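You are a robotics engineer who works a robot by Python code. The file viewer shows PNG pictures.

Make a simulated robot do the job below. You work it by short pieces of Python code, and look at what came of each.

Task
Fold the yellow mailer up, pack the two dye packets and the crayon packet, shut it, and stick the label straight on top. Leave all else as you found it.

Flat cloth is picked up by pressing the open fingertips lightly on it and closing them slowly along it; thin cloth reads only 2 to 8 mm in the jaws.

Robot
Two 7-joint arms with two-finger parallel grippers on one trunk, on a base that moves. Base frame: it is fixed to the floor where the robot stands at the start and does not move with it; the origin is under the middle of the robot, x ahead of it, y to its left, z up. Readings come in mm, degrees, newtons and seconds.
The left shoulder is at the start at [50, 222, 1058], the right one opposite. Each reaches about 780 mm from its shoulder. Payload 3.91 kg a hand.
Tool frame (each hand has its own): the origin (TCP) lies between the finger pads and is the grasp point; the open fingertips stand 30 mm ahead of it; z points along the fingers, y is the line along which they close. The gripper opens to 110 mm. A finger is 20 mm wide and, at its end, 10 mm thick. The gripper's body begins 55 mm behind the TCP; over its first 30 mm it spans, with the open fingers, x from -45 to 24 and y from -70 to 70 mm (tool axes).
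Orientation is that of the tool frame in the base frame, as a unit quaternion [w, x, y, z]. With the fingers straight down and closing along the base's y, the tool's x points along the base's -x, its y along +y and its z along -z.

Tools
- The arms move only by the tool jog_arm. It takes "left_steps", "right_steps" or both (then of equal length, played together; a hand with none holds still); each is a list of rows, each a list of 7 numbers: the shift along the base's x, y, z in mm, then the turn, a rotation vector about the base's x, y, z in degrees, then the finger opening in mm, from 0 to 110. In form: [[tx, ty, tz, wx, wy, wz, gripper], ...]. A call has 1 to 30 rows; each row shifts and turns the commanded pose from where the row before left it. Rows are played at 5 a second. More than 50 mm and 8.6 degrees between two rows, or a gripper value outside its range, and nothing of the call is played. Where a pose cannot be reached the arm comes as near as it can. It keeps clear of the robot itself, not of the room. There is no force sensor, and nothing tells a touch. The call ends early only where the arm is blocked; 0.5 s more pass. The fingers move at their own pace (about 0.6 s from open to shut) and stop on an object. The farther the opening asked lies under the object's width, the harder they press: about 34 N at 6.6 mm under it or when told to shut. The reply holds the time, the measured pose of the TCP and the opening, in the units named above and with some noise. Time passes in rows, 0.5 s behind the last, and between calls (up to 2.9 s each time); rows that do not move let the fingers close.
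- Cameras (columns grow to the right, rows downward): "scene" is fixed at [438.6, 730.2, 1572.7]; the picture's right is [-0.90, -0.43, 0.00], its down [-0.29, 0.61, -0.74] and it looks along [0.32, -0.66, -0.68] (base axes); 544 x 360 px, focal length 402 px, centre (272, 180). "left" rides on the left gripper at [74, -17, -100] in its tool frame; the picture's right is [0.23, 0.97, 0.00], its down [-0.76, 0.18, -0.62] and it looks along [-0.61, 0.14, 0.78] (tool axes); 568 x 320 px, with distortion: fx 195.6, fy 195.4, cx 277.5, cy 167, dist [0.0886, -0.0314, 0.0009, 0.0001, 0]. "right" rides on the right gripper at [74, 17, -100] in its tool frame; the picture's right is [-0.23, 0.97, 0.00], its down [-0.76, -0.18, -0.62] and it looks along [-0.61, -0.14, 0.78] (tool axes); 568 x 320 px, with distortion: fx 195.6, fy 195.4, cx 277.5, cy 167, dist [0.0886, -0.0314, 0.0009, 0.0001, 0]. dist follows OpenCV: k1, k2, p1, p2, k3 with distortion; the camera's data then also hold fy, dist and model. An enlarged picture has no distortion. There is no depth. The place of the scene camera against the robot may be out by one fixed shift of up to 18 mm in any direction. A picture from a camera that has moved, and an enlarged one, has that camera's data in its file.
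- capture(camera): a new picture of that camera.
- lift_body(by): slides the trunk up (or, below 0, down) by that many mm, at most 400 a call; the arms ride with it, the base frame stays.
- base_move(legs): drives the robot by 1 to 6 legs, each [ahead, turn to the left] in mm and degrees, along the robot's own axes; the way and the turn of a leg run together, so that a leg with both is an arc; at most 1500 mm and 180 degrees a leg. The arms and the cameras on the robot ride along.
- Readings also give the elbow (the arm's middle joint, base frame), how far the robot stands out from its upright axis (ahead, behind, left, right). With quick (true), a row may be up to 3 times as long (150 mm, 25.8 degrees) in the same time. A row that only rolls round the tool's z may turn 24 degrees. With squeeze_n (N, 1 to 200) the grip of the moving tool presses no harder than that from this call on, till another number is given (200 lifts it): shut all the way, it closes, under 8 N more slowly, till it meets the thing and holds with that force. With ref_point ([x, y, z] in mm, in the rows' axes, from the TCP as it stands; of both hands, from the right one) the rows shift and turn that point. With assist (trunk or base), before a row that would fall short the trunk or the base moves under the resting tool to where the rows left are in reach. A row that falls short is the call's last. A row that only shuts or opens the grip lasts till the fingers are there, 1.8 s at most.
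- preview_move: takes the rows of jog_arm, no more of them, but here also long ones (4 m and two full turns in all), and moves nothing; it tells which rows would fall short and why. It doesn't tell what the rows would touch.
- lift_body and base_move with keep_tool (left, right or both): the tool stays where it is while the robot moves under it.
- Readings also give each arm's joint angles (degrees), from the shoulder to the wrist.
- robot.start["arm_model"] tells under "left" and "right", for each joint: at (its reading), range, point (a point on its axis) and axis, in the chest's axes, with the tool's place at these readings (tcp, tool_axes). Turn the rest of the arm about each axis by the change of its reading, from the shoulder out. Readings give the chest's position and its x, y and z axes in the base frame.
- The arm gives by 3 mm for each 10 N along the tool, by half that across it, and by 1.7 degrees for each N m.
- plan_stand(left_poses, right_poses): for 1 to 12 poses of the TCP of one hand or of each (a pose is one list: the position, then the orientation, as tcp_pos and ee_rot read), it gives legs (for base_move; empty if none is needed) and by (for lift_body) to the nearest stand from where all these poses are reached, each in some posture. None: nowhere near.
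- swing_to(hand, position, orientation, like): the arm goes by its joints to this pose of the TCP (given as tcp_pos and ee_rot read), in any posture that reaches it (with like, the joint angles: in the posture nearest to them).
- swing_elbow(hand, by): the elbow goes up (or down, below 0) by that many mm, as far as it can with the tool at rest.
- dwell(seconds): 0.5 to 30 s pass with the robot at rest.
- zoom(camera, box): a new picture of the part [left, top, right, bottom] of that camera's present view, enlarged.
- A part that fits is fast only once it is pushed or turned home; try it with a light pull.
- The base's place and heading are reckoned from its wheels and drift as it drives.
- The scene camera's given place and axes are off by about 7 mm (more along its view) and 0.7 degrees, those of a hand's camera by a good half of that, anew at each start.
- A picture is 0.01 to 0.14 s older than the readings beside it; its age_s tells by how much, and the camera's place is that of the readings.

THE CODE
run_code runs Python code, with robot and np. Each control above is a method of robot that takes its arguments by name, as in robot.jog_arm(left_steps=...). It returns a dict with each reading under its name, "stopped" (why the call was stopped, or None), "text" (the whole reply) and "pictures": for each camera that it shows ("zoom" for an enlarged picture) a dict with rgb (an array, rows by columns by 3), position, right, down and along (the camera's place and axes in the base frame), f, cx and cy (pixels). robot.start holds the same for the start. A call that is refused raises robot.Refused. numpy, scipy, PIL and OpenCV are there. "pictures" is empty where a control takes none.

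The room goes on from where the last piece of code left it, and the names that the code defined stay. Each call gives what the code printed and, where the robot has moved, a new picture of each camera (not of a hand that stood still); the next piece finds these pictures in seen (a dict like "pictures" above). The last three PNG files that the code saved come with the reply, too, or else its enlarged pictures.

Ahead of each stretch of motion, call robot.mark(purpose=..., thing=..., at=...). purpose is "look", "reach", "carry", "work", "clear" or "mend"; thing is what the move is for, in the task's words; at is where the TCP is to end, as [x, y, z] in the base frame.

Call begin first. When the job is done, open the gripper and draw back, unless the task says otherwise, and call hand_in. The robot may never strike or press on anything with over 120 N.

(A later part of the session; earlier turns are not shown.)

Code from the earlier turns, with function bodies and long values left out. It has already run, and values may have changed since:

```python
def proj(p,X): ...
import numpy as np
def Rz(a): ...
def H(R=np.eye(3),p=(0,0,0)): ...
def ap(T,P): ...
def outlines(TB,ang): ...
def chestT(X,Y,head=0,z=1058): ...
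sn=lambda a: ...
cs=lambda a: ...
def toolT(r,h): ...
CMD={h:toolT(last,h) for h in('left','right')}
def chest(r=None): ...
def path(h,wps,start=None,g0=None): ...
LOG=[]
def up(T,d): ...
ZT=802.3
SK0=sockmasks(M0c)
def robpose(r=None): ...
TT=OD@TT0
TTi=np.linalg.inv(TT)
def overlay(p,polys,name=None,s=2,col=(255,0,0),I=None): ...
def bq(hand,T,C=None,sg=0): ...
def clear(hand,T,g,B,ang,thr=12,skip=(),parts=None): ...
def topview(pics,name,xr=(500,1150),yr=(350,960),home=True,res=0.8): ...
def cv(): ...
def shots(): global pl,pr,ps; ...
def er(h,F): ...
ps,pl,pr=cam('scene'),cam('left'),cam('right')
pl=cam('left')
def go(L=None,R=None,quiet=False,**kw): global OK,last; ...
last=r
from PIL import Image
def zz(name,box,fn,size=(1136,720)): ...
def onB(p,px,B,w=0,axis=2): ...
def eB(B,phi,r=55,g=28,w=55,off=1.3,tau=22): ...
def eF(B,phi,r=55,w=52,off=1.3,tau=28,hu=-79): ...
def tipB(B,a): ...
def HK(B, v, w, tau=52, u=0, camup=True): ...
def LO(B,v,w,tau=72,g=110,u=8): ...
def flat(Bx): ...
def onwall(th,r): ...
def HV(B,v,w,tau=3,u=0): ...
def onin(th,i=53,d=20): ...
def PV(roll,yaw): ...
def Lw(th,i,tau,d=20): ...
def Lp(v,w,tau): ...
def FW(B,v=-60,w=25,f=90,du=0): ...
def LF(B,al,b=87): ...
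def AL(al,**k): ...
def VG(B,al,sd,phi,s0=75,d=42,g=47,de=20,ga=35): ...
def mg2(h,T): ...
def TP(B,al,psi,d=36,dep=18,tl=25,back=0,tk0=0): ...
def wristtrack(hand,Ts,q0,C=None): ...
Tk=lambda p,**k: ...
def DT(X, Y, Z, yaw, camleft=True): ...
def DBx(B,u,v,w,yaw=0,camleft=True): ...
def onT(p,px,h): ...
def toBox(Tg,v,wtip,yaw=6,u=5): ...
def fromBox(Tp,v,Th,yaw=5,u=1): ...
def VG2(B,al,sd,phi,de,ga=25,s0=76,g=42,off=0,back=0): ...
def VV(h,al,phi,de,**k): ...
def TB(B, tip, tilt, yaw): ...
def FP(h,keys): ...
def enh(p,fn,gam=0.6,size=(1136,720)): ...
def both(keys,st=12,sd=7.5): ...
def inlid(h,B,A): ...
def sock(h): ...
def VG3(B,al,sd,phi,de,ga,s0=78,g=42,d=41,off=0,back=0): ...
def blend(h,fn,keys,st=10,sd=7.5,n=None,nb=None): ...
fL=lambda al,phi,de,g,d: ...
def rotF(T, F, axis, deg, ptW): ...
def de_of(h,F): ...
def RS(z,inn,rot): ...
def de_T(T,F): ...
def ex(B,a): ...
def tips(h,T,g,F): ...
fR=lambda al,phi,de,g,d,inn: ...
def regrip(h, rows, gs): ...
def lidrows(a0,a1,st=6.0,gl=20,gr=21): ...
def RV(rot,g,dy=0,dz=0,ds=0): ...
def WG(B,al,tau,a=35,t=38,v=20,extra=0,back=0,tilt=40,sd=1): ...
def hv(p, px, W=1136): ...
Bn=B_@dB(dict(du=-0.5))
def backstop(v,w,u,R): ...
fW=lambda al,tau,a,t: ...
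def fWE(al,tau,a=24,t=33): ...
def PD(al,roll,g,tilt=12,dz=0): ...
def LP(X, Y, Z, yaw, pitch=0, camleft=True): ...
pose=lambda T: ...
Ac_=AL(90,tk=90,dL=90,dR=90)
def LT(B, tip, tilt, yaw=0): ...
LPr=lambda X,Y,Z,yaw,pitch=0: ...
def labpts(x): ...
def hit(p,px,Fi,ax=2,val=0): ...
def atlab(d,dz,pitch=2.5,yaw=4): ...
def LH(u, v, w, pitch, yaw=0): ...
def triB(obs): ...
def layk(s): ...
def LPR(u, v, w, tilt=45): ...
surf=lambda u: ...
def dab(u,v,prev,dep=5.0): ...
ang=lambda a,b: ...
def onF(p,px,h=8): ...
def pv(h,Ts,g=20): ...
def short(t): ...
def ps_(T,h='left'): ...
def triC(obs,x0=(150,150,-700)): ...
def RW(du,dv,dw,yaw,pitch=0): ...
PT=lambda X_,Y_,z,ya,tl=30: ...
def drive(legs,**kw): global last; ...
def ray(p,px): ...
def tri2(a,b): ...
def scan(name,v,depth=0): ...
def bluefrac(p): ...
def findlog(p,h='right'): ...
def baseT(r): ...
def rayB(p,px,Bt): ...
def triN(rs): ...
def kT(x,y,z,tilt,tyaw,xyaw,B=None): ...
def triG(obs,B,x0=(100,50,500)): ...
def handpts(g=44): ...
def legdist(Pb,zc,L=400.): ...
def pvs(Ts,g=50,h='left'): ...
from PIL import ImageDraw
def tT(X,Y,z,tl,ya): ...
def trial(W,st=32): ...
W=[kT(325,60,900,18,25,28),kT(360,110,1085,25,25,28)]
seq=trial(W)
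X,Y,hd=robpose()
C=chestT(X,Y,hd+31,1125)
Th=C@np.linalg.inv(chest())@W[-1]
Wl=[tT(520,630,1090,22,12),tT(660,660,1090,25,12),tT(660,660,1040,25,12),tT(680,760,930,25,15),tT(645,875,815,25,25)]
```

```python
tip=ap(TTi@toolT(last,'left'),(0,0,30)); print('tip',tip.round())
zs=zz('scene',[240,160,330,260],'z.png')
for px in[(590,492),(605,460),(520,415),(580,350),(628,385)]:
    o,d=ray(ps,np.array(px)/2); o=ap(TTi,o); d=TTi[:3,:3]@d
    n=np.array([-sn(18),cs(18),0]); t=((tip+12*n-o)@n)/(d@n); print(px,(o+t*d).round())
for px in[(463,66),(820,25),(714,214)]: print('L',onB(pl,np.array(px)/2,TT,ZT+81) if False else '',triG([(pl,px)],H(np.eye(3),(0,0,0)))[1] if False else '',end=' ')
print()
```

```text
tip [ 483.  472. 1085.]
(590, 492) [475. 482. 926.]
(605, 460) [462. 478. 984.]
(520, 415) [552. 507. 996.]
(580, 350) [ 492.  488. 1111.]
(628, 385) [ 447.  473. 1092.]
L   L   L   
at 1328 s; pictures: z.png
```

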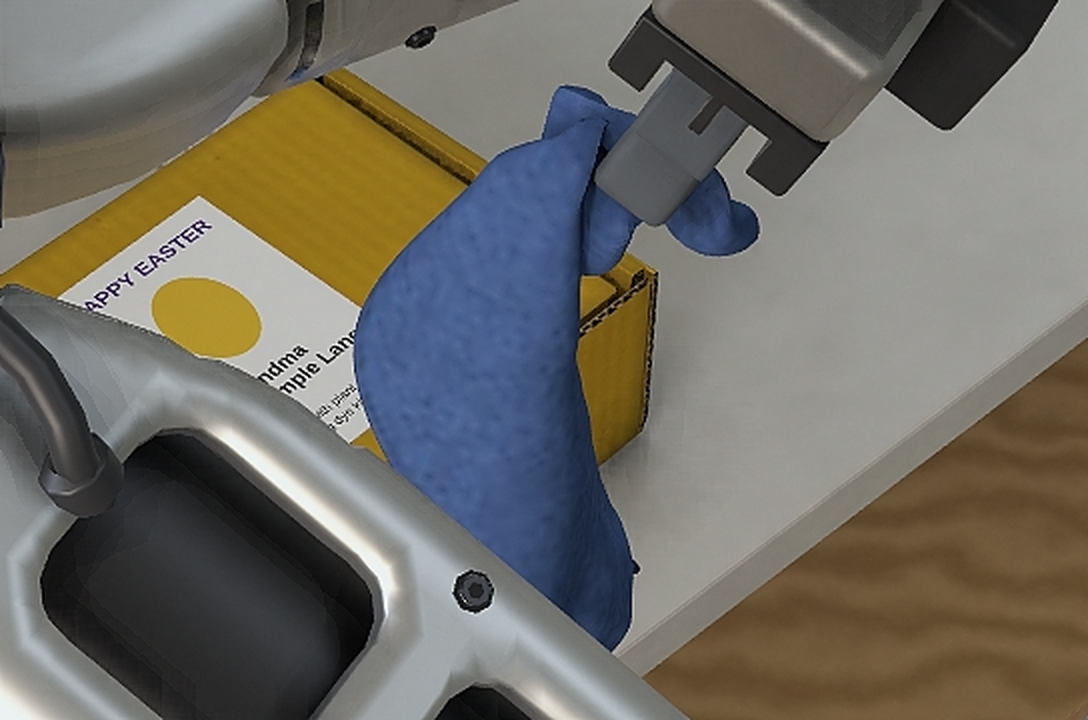

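```python
I=overlay(pl,list(outlines(Bn,Ac_).values()),'a.png')
I=overlay(ps,list(outlines(Bn,Ac_).values()),'b.png')
for k in SK0: print(k[3],k[0],k[1],k[2])
topview([ps],'t.png')
```

```text
blue [673.1 779.9] -1.6372144207186068 19273
orange [792.  779.6] -1.7456478510763418 19753
blue [916.5 790. ] -7.802083162243477 17687
orange [1034.   779.8] -4.234404517573637 19037
at 1328 s; pictures: a.png, b.png, t.png
```

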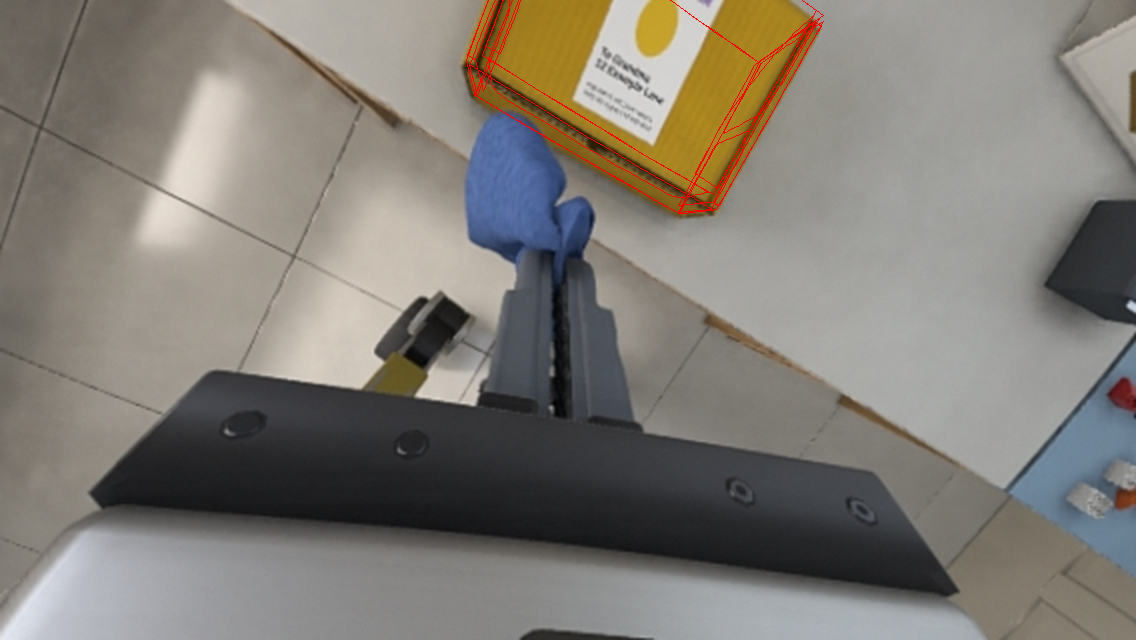

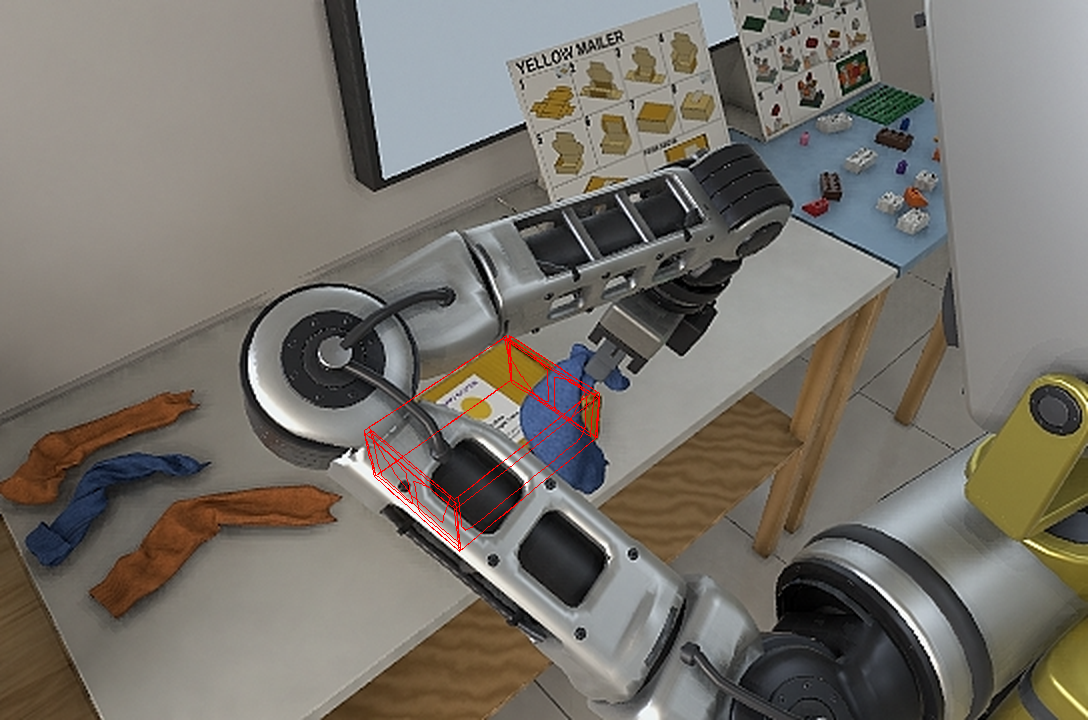

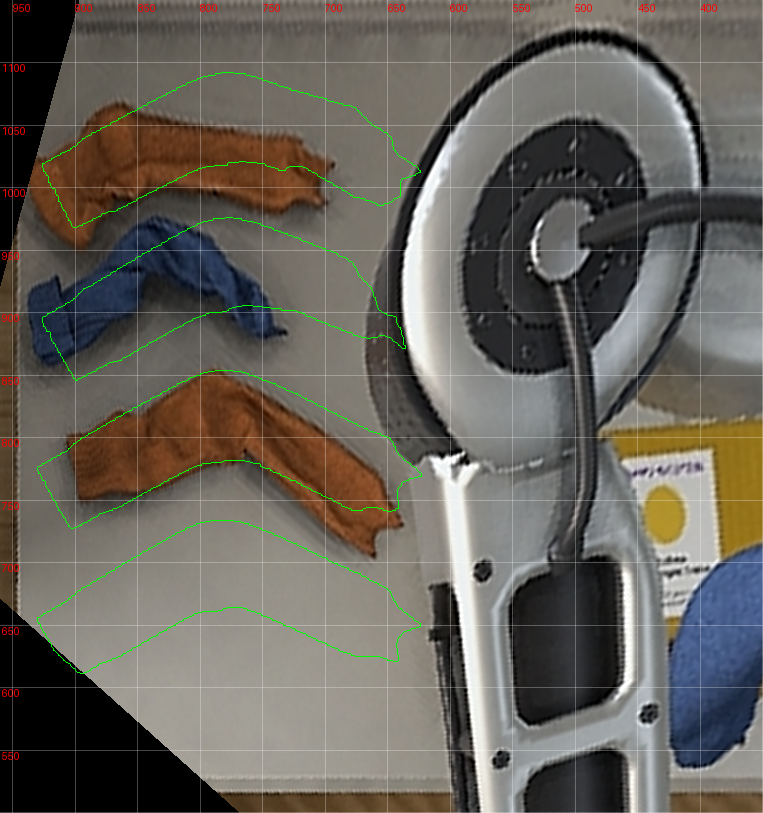

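```python
Wl=[tT(505,600,1085,24,15),tT(560,655,1080,24,12),tT(660,655,1050,25,10)]
seq=path('left',[(Wl[0],0,28),(Wl[1],0,24),(Wl[2],0,18)]); t=pv('left',[T for T,g in seq],0); print(len(seq),t)
if 'every row' in t:
    go(L=seq); shots(); zs=zz('scene',[90,160,270,340],'z.png')
```

```text
15 every row is in reach
left tcp [ 857.   357.4 1082.1] err [ 0.9 -0.8  1.7] rot err [0.3 0.1 0.6] grip 3.5 q [112.6, 58.8, -95.3, 100.7, 82.2, -90.0, -119.2]
right tcp [ 255.1 -169.6  842. ] err [ 1.9 -0.9 -1.1] rot err [-0.2  0.1  0.2] grip 20.1 q [-27.6, 102.1, -52.1, 132.0, -48.7, -80.2, 53.3]
t 1333.5 chest [262.2, 354.7, 1126.4] stopped None
at 1336 s; pictures: scene, left, l.png, r.png, z.png
```

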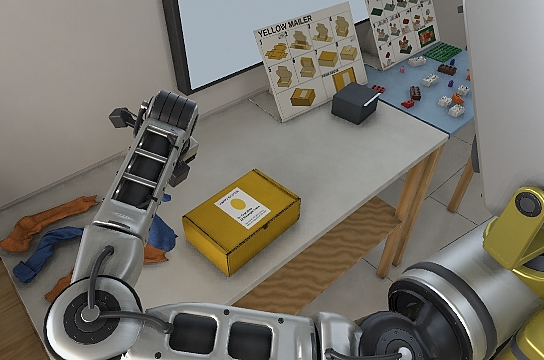

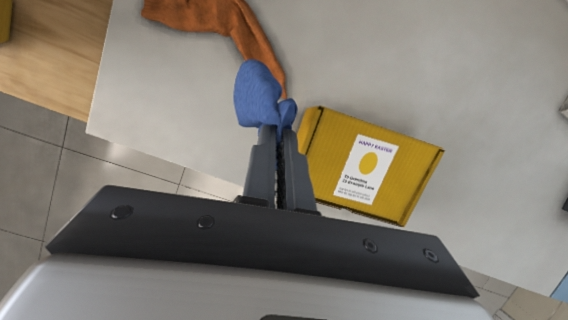

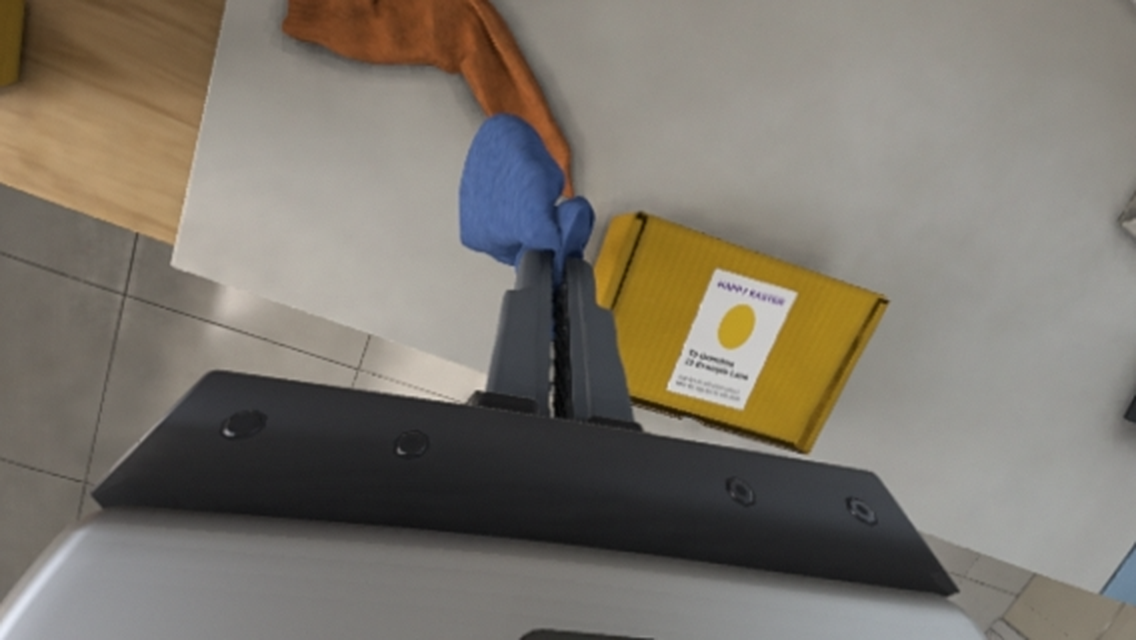

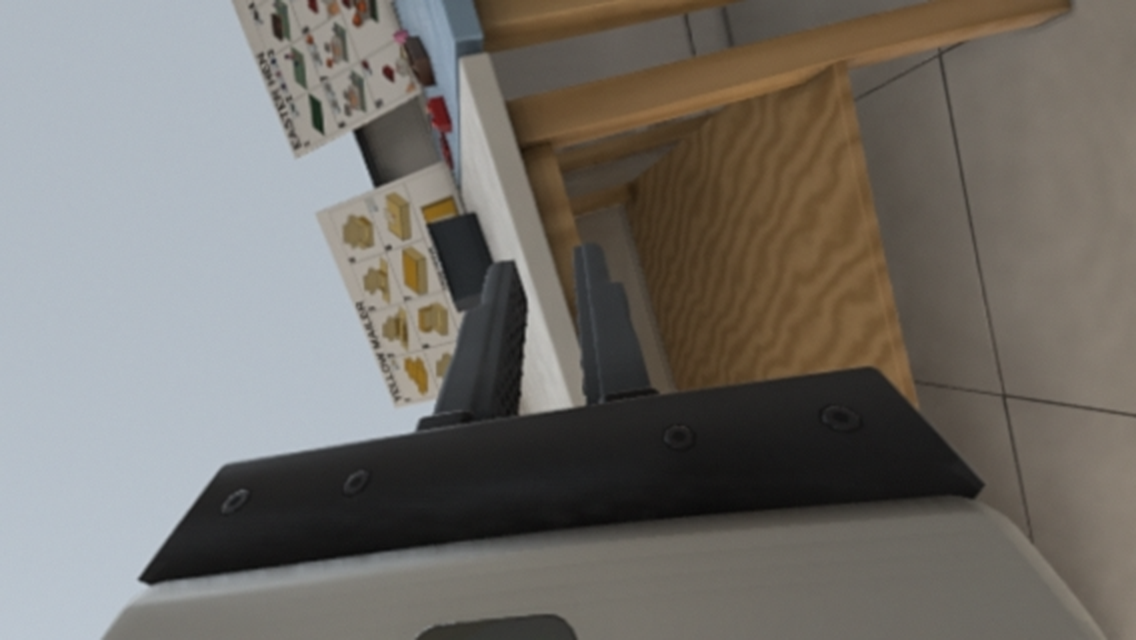

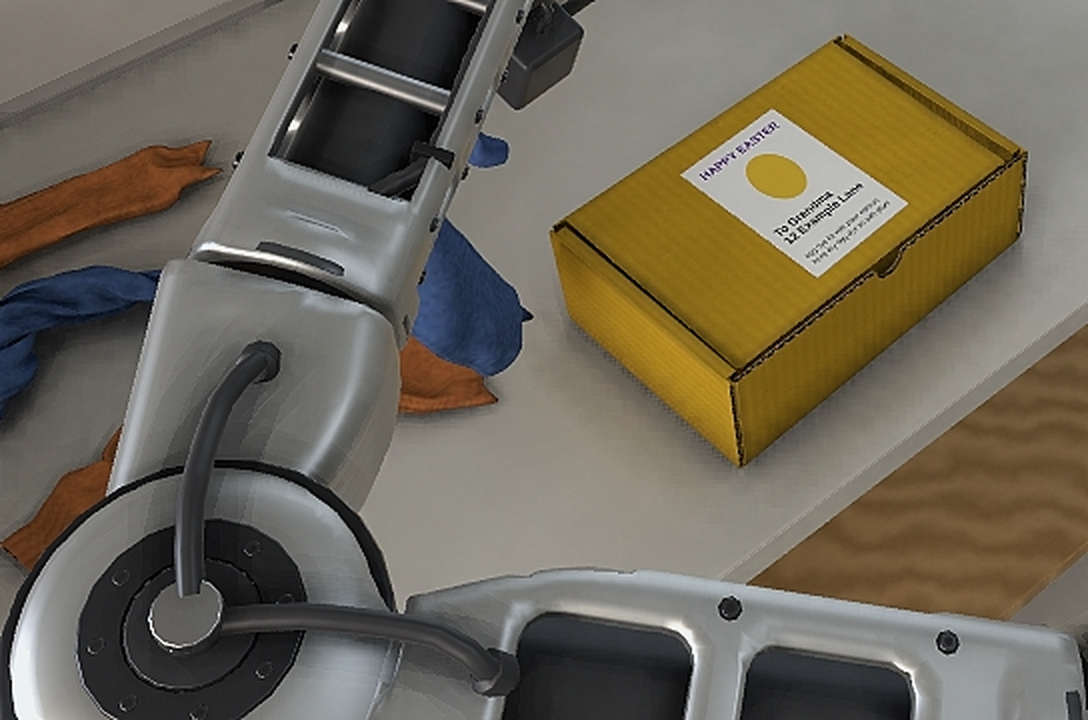

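```python
def yawF(T):
    Tt=TTi@T; return TT@H(Rz(np.degrees(np.arctan2(Tt[1,0],Tt[0,0]))),ap(Tt,(0,0,30)))
iprev=[i for i in range(len(LOG)) if abs(LOG[i]['t']-1324.0)<0.06][0]
F0=yawF(toolT(LOG[iprev],'left')); F1=yawF(toolT(last,'left'))
for a,b in(((608,462),(532,318)),((592,492),(497,374)),((629,385),(508,152))):
    P,e=triN([rayB(ps,a,F0),rayB(zs,b,F1)]); print(P.round(),e,ap(TTi@F1,P).round())
```

```text
[ -13.   -9. -137.] [4.6, 4.6] [659. 645. 919.]
[  -9.   16. -160.] [5.2, 5.2] [658. 670. 896.]
[-26.  -9. -14.] [1.1, 1.1] [ 646.  643. 1042.]
at 1336 s; pictures: none, as the robot has not moved
```

```python
Wl=[tT(658,652,972,25,10),tT(656,720,922,25,12),tT(654,795,865,25,15),tT(652,855,816,25,18)]
seq=path('left',[(Wl[0],0,20),(Wl[1],0,16),(Wl[2],0,16),(Wl[3],0,14)]); t=pv('left',[T for T,g in seq],0); print(len(seq),t)
print([clear('left',T,0,Bn,Ac_,15) for T,g in seq[::3]])
if 'every row' in t:
    robot.mark(purpose='mend',thing='blue sock, laid out in its place',at=[float(a) for a in Wl[-1][:3,3]])
    go(L=seq); print(er('left',TT)); shots(); topview([ps],'t.png')
```

```text
22 every row is in reach
[[], [], [], [], [], [], [], [('f+', 'table', 14), ('f-', 'table', 14)]]
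left tcp [925.3 544.9 845.5] err [ 0.7 -0.9 -0.9] rot err [0.4 0.2 0.3] grip 3.5 q [88.2, 79.4, -108.4, 91.2, 69.1, -52.3, -130.2]
right tcp [ 255.1 -169.7  841.6] err [ 1.9 -1.  -1.5] rot err [-0.1  0.1  0.2] grip 20.1 q [-27.7, 101.8, -52.1, 131.8, -48.7, -80.1, 53.2]
t 1341.5 chest [261.5, 354.0, 1127.7] stopped None
(array([ 1. , -0.6, -0.9]), array([0.3, 0.4, 0.3]), 3.5)
at 1342 s; pictures: scene, left, l.png, r.png, t.png
```

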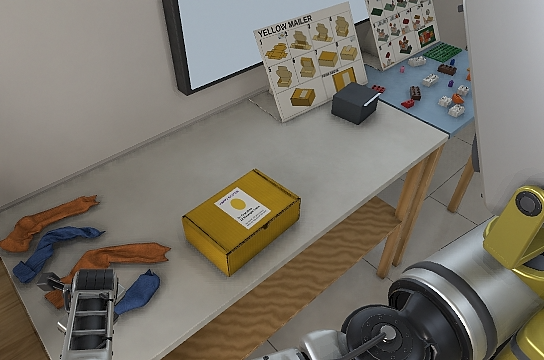

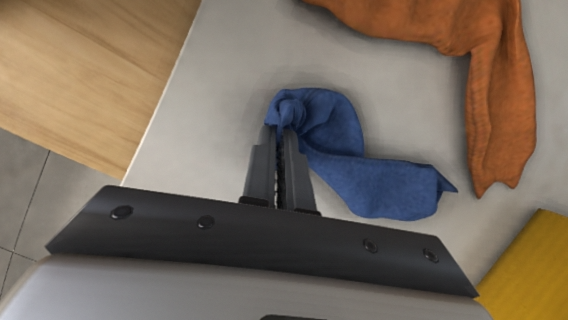

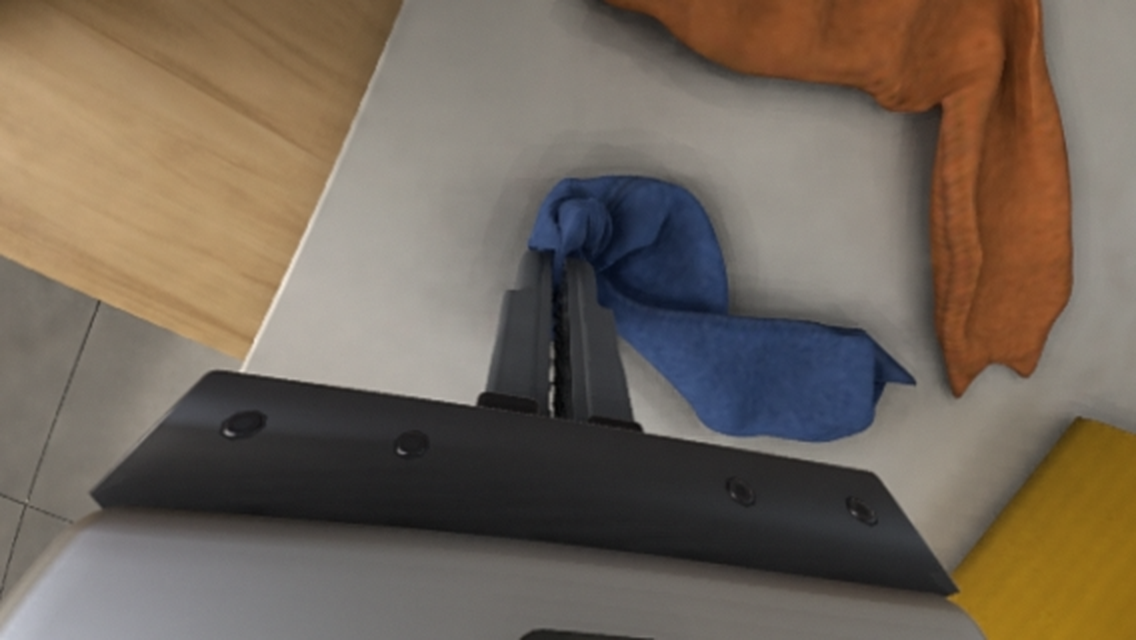

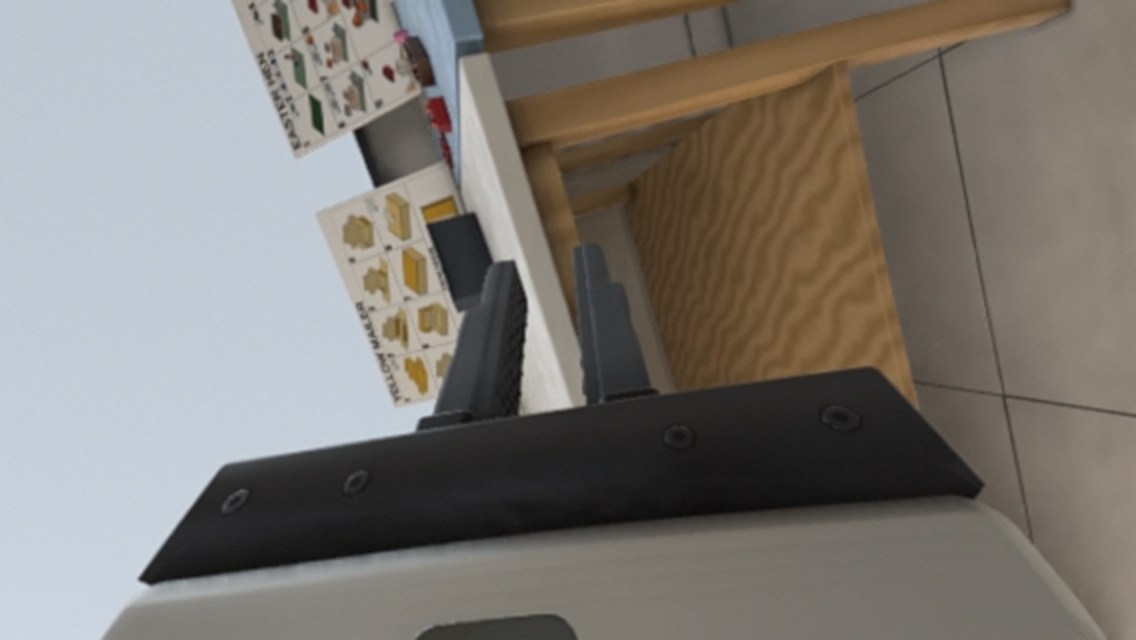

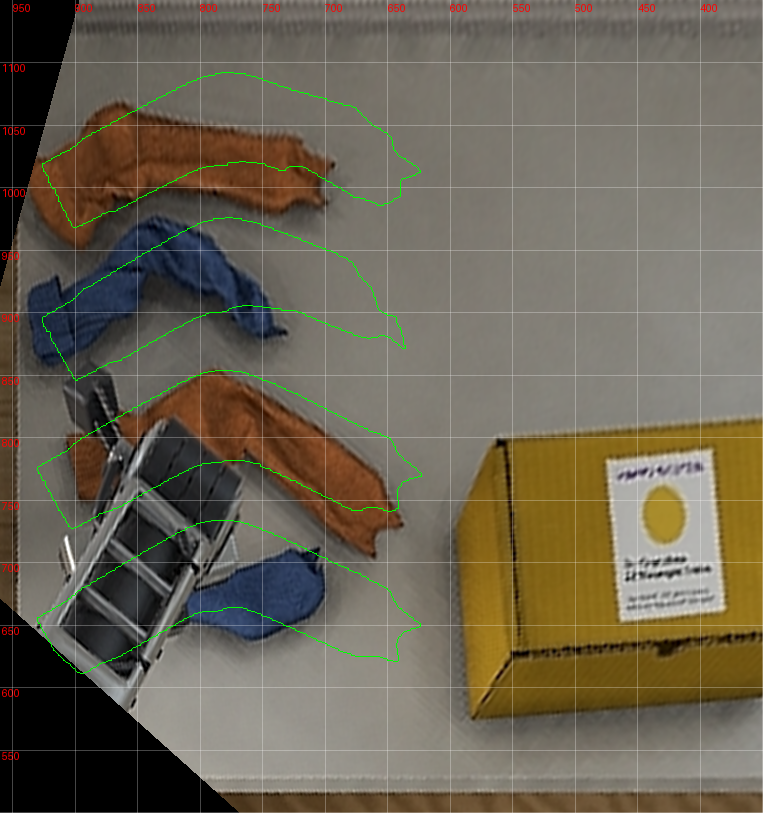

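```python
T0=CMD['left']; Tu=tT(650,850,930,25,18)
seq=[(T0,12),(T0,26),(T0,40)]+[(T,46) for T,g in path('left',[(tT(652,855,840,25,18),46,10),(Tu,46,25)])]
robot.mark(purpose='mend',thing='blue sock, let go',at=[float(a) for a in Tu[:3,3]])
go(L=seq); shots(); zl=zz('left',[170,30,450,200],'z.png'); topview([pl],'t.png',xr=(560,900),yr=(580,960),res=0.45)
```

```text
left tcp [921.3 540.7 961.8] err [ 0.4 -1.2  1.4] rot err [0.4 0.2 0.3] grip 45.7 q [98.0, 83.1, -97.6, 96.5, 73.9, -72.1, -136.2]
right tcp [ 255.1 -169.6  841.8] err [ 1.9 -0.9 -1.3] rot err [-0.1  0.1  0.2] grip 20.1 q [-27.7, 101.9, -52.1, 131.8, -48.7, -80.1, 53.2]
t 1344.8 chest [261.5, 354.0, 1127.6] stopped None
at 1345 s; pictures: scene, left, r.png, z.png, t.png
```

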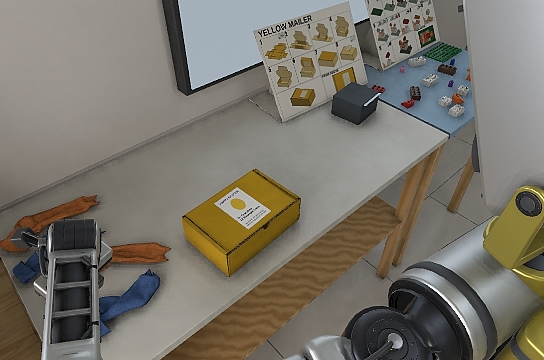

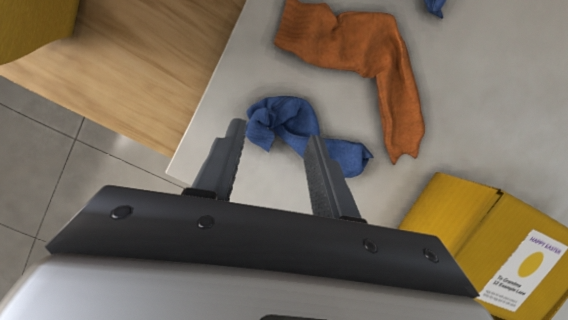

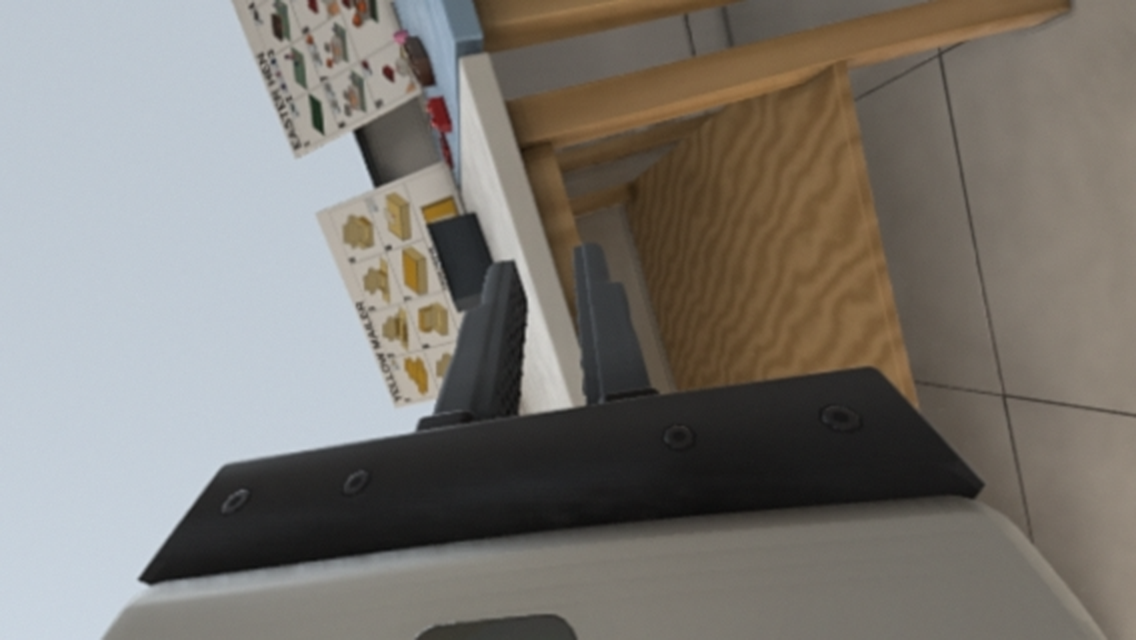

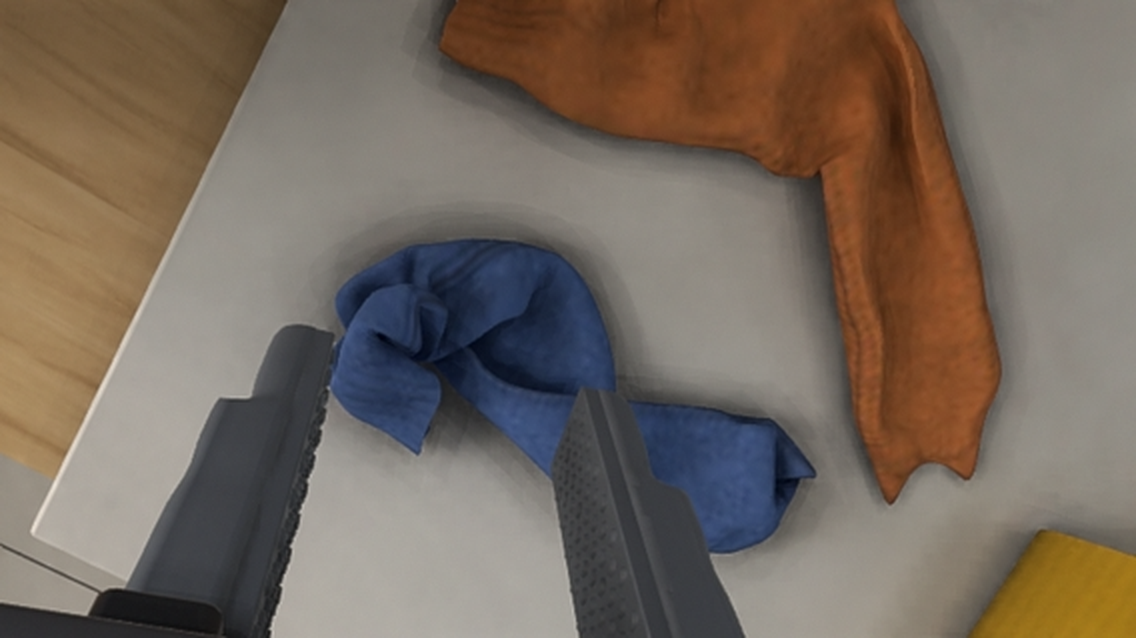

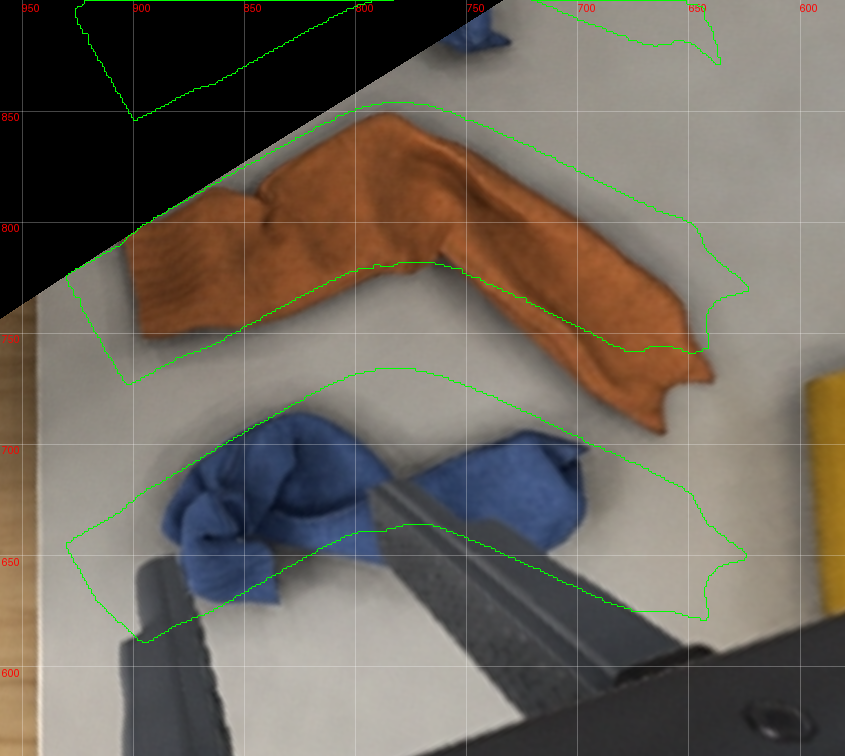

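```python
gT=lambda X,Y,z,tl,ty,xy:kT(X,Y,ZT+z,tl,ty,xy,TT)
Tp=tT(679,721,ZT+0.6,30,17)
A=path('left',[(tT(672,745,ZT+60,30,17),46,28),(up(Tp,14),46,16)])
Wl=[gT(676,740,45,25,17,22),gT(670,790,125,15,10,60),gT(668,800,150,12,0,120),gT(664,760,115,15,-10,158),gT(658,705,60,20,-30,161),gT(653,668,12,24,-45,161)]
Bq_=path('left',[(T,0,16) for T in Wl],start=Tp,g0=0); print(len(A),len(Bq_))
wristtrack('left',[T for T,g in A[::3]+Bq_[::3]],last['left_joint angles'])
print([c for c in (clear('left',T,g,Bn,Ac_,14) for T,g in Bq_[3:]+[(Wl[-1],40)]) if c])
robot.mark(purpose='mend',thing='blue sock, toe',at=[float(a) for a in Tp[:3,3]])
go(L=A); zl=zz('left',[170,30,450,200],'z.png')
im=Image.open('z.png'); s_=im.width/zl['rgb'].shape[1]; d=ImageDraw.Draw(im)
for s in(-1,1): d.line([tuple(proj(zl,ap(Tp,(x,s*y,30)))*s_) for x,y in((-10,23),(10,23),(10,33),(-10,33),(-10,23))],fill='red',width=2)
im.save('z.png')
```

```text
9 32
40 [102, 82, -105, 99, 72, -68, -131] 40 [95, 74, -106, 103, 62, -64, -116] 40 [89, 68, -107, 102, 56, -61, -107] 42 [84, 66, -104, 99, 56, -60, -105] 45 [89, 70, -101, 99, 66, -66, -106] 43 [93, 72, -99, 95, 75, -72, -99] 37 [98, 73, -99, 90, 83, -78, -91] 35 [102, 72, -101, 88, 86, -79, -71] 35 [106, 72, -104, 86, 89, -80, -51] 35 [106, 72, -104, 86, 90, -79, -29] 38 [106, 72, -109, 91, 90, -73, -2] 33 [105, 72, -113, 95, 90, -65, 12] 30 [102, 71, -117, 97, 90, -55, 18] 26 [99, 68, -120, 96, 93, -45, 18] 
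[[('f+', 'table', 6), ('f-', 'table', 8)], [('f+', 'table', 3), ('f-', 'table', 12)]]
left tcp [897.5 410.6 846.9] err [ 1.5 -1.3  0. ] rot err [0.2 0.4 0.4] grip 45.7 q [87.0, 64.7, -107.8, 99.2, 54.6, -59.5, -104.0]
right tcp [ 255.1 -169.6  841.8] err [ 1.9 -0.9 -1.3] rot err [-0.1 -0.   0.3] grip 20.1 q [-26.9, 102.2, -52.8, 132.1, -48.7, -80.1, 53.3]
t 1347.0 chest [263.2, 354.5, 1125.1] stopped None
at 1347 s; pictures: scene, left, z.png
```

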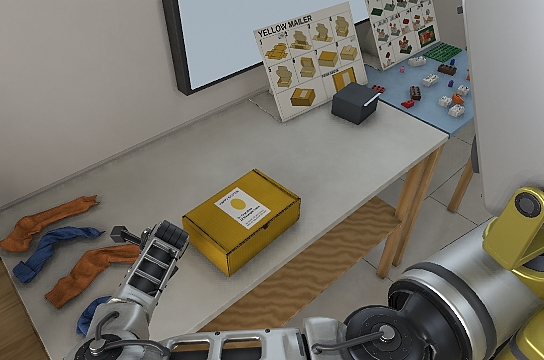

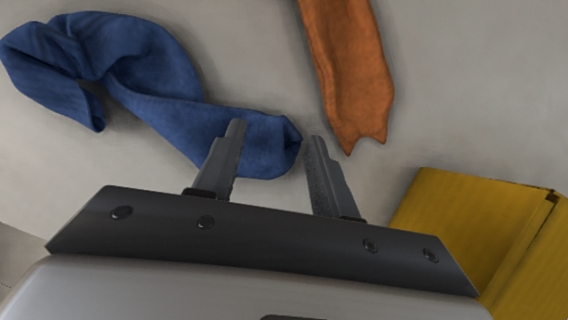

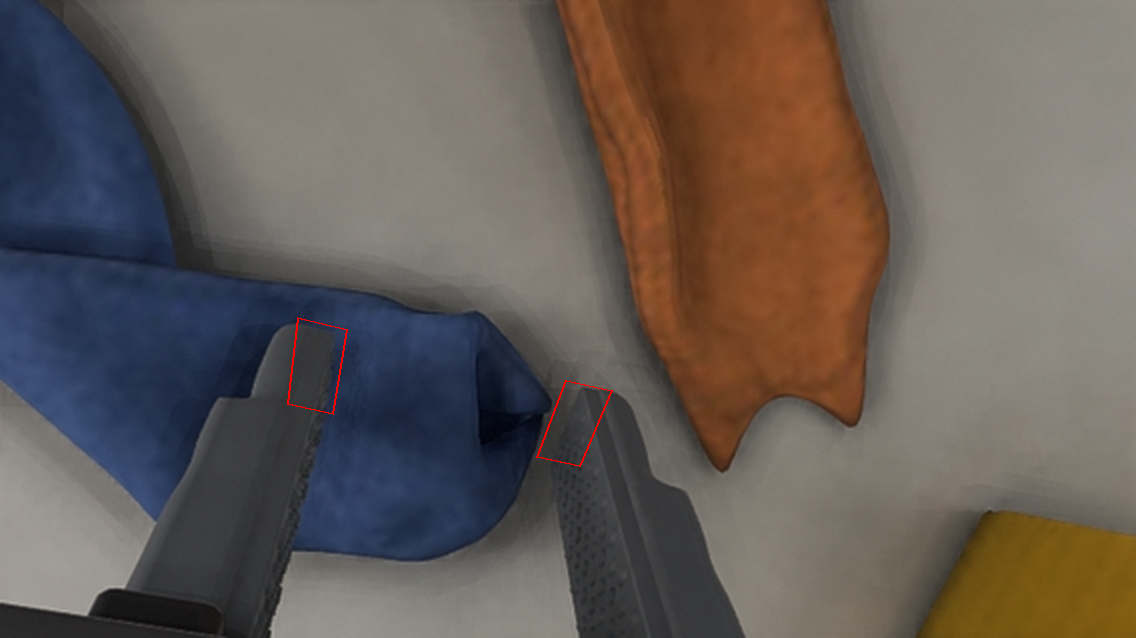

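```python
Tp=tT(675,721,ZT+0.6,30,17)
seq=path('left',[(Tp,46,5)])+[(Tp,g) for g in (40,34,28,22,16,10,4,0,0)]
go(L=seq); print(er('left',TT)); zl=zz('left',[130,30,450,210],'z.png')
```

```text
left tcp [892.1 412.8 832.9] err [-0.2 -0.6  0. ] rot err [0.6 0.  0.3] grip 5.2 q [85.1, 64.4, -108.3, 99.6, 51.9, -58.5, -101.8]
right tcp [ 255.  -169.6  841.8] err [ 1.8 -0.9 -1.3] rot err [-0.1 -0.   0.3] grip 20.1 q [-26.9, 102.2, -52.8, 132.1, -48.7, -80.1, 53.3]
t 1351.5 chest [262.9, 354.5, 1125.1] stopped None
(array([ 0.1, -0.6,  0. ]), array([0.6, 0.3, 0.3]), 5.2)
at 1352 s; pictures: scene, left, z.png
```

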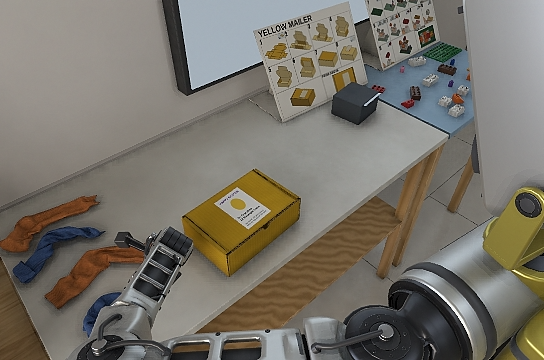

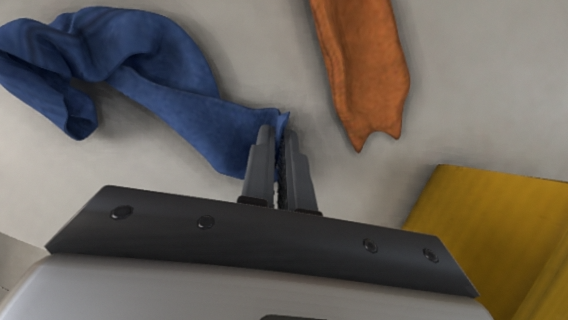

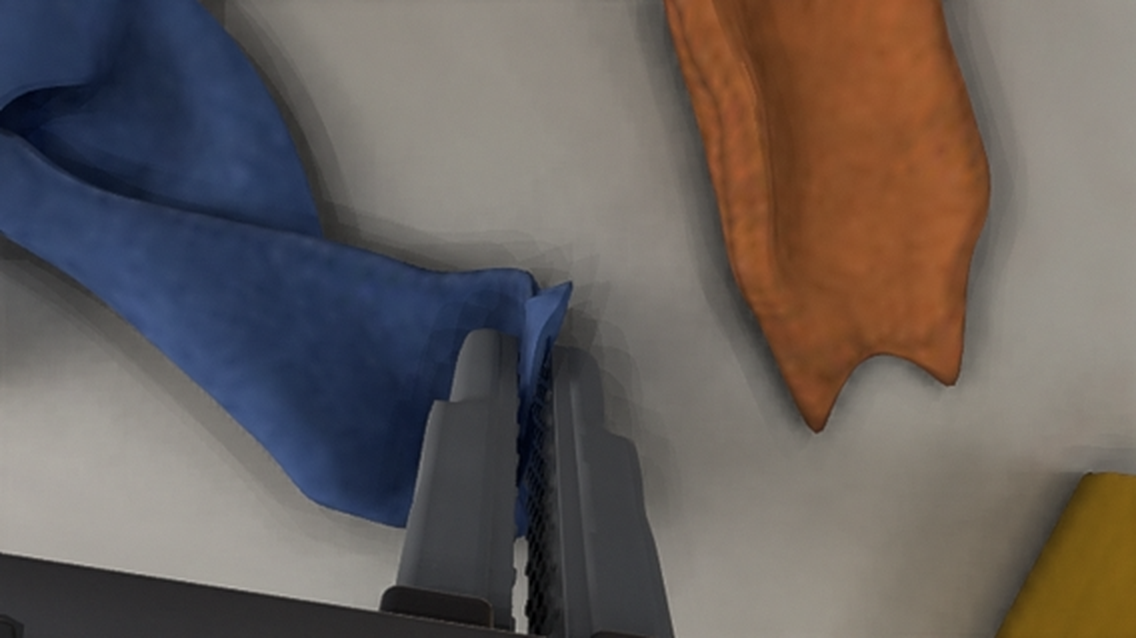

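```python
Wl=[gT(676,738,45,25,17,22),gT(672,790,135,15,10,65),gT(668,815,190,12,0,150)]
seq=path('left',[(T,0,18) for T in Wl]); t=pv('left',[T for T,g in seq],0); print(len(seq),t)
if 'every row' in t:
    robot.mark(purpose='mend',thing='blue sock, drawn out straight',at=[float(a) for a in gT(653,668,12,24,-45,161)[:3,3]])
    go(L=seq); shots(); zl=zz('left',[150,20,420,200],'z.png'); zs=zz('scene',[40,240,200,360],'z2.png')
```

```text
20 every row is in reach
left tcp [ 924.3  504.9 1019.9] err [ 2.2  0.1 -0.8] rot err [-0.5  0.2  0.3] grip 4.7 q [101.2, 71.9, -90.2, 81.1, 88.4, -89.3, -11.5]
right tcp [ 255.1 -169.7  841.9] err [ 1.9 -1.  -1.2] rot err [-0.1 -0.   0.3] grip 20.1 q [-27.0, 101.5, -52.6, 131.6, -48.9, -79.9, 53.0]
t 1355.9 chest [263.0, 354.6, 1129.0] stopped None
at 1356 s; pictures: scene, left, r.png, z.png, z2.png
```

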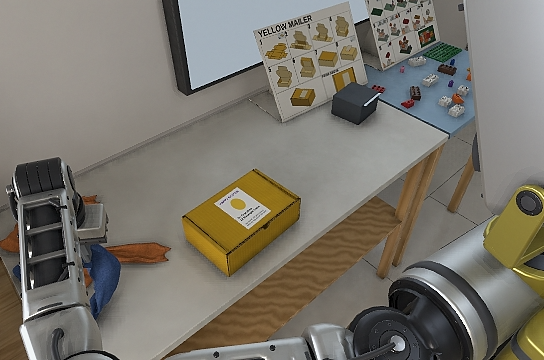

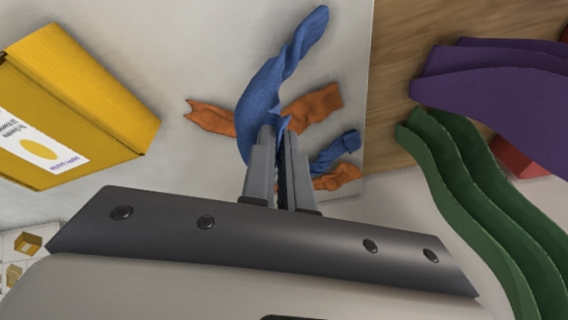

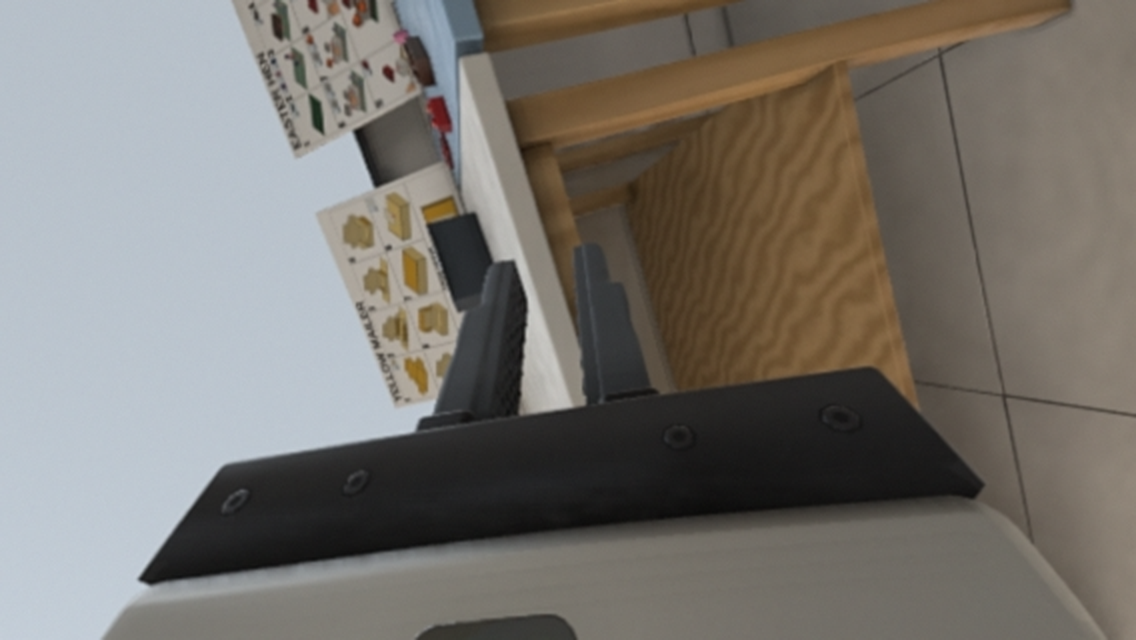

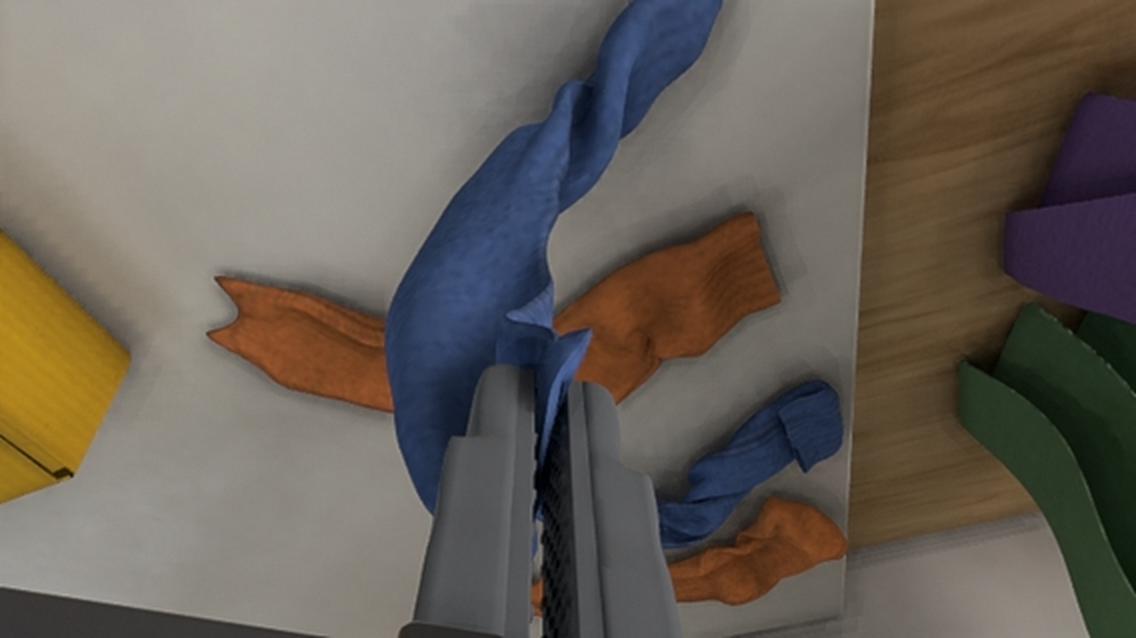

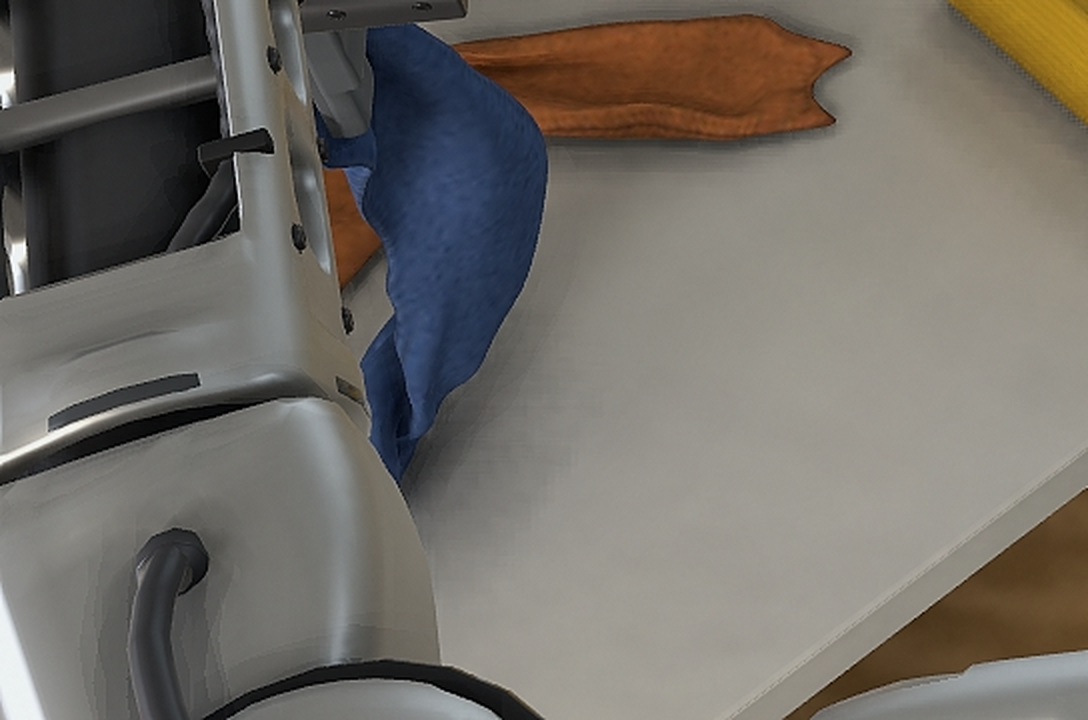

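```python
print('cuff end',onB(pl,(322,8),TT,ZT+5).round())
Wl=[gT(675,860,260,12,10,162),gT(688,915,315,12,10,171)]
seq=path('left',[(T,0,18) for T in Wl]); t=pv('left',[T for T,g in seq],0); print(len(seq),t)
if 'every row' in t:
    go(L=seq); shots(); zl=zz('left',[150,0,420,180],'z.png'); zs=zz('scene',[0,200,200,360],'z2.png')
```

```text
cuff end [647. 885. 807.]
10 every row is in reach
left tcp [ 977.4  588.3 1145.7] err [-0.8 -0.4  0. ] rot err [-0.5 -0.2 -0.1] grip 4.6 q [117.7, 57.9, -90.4, 41.0, 82.0, -104.0, -18.6]
right tcp [ 255.1 -169.7  841.7] err [ 1.9 -1.  -1.4] rot err [-0.2 -0.1  0.2] grip 20.1 q [-26.9, 102.2, -52.8, 132.1, -48.7, -80.1, 53.3]
t 1358.5 chest [263.5, 354.8, 1125.4] stopped None
at 1360 s; pictures: scene, left, r.png, z.png, z2.png
```

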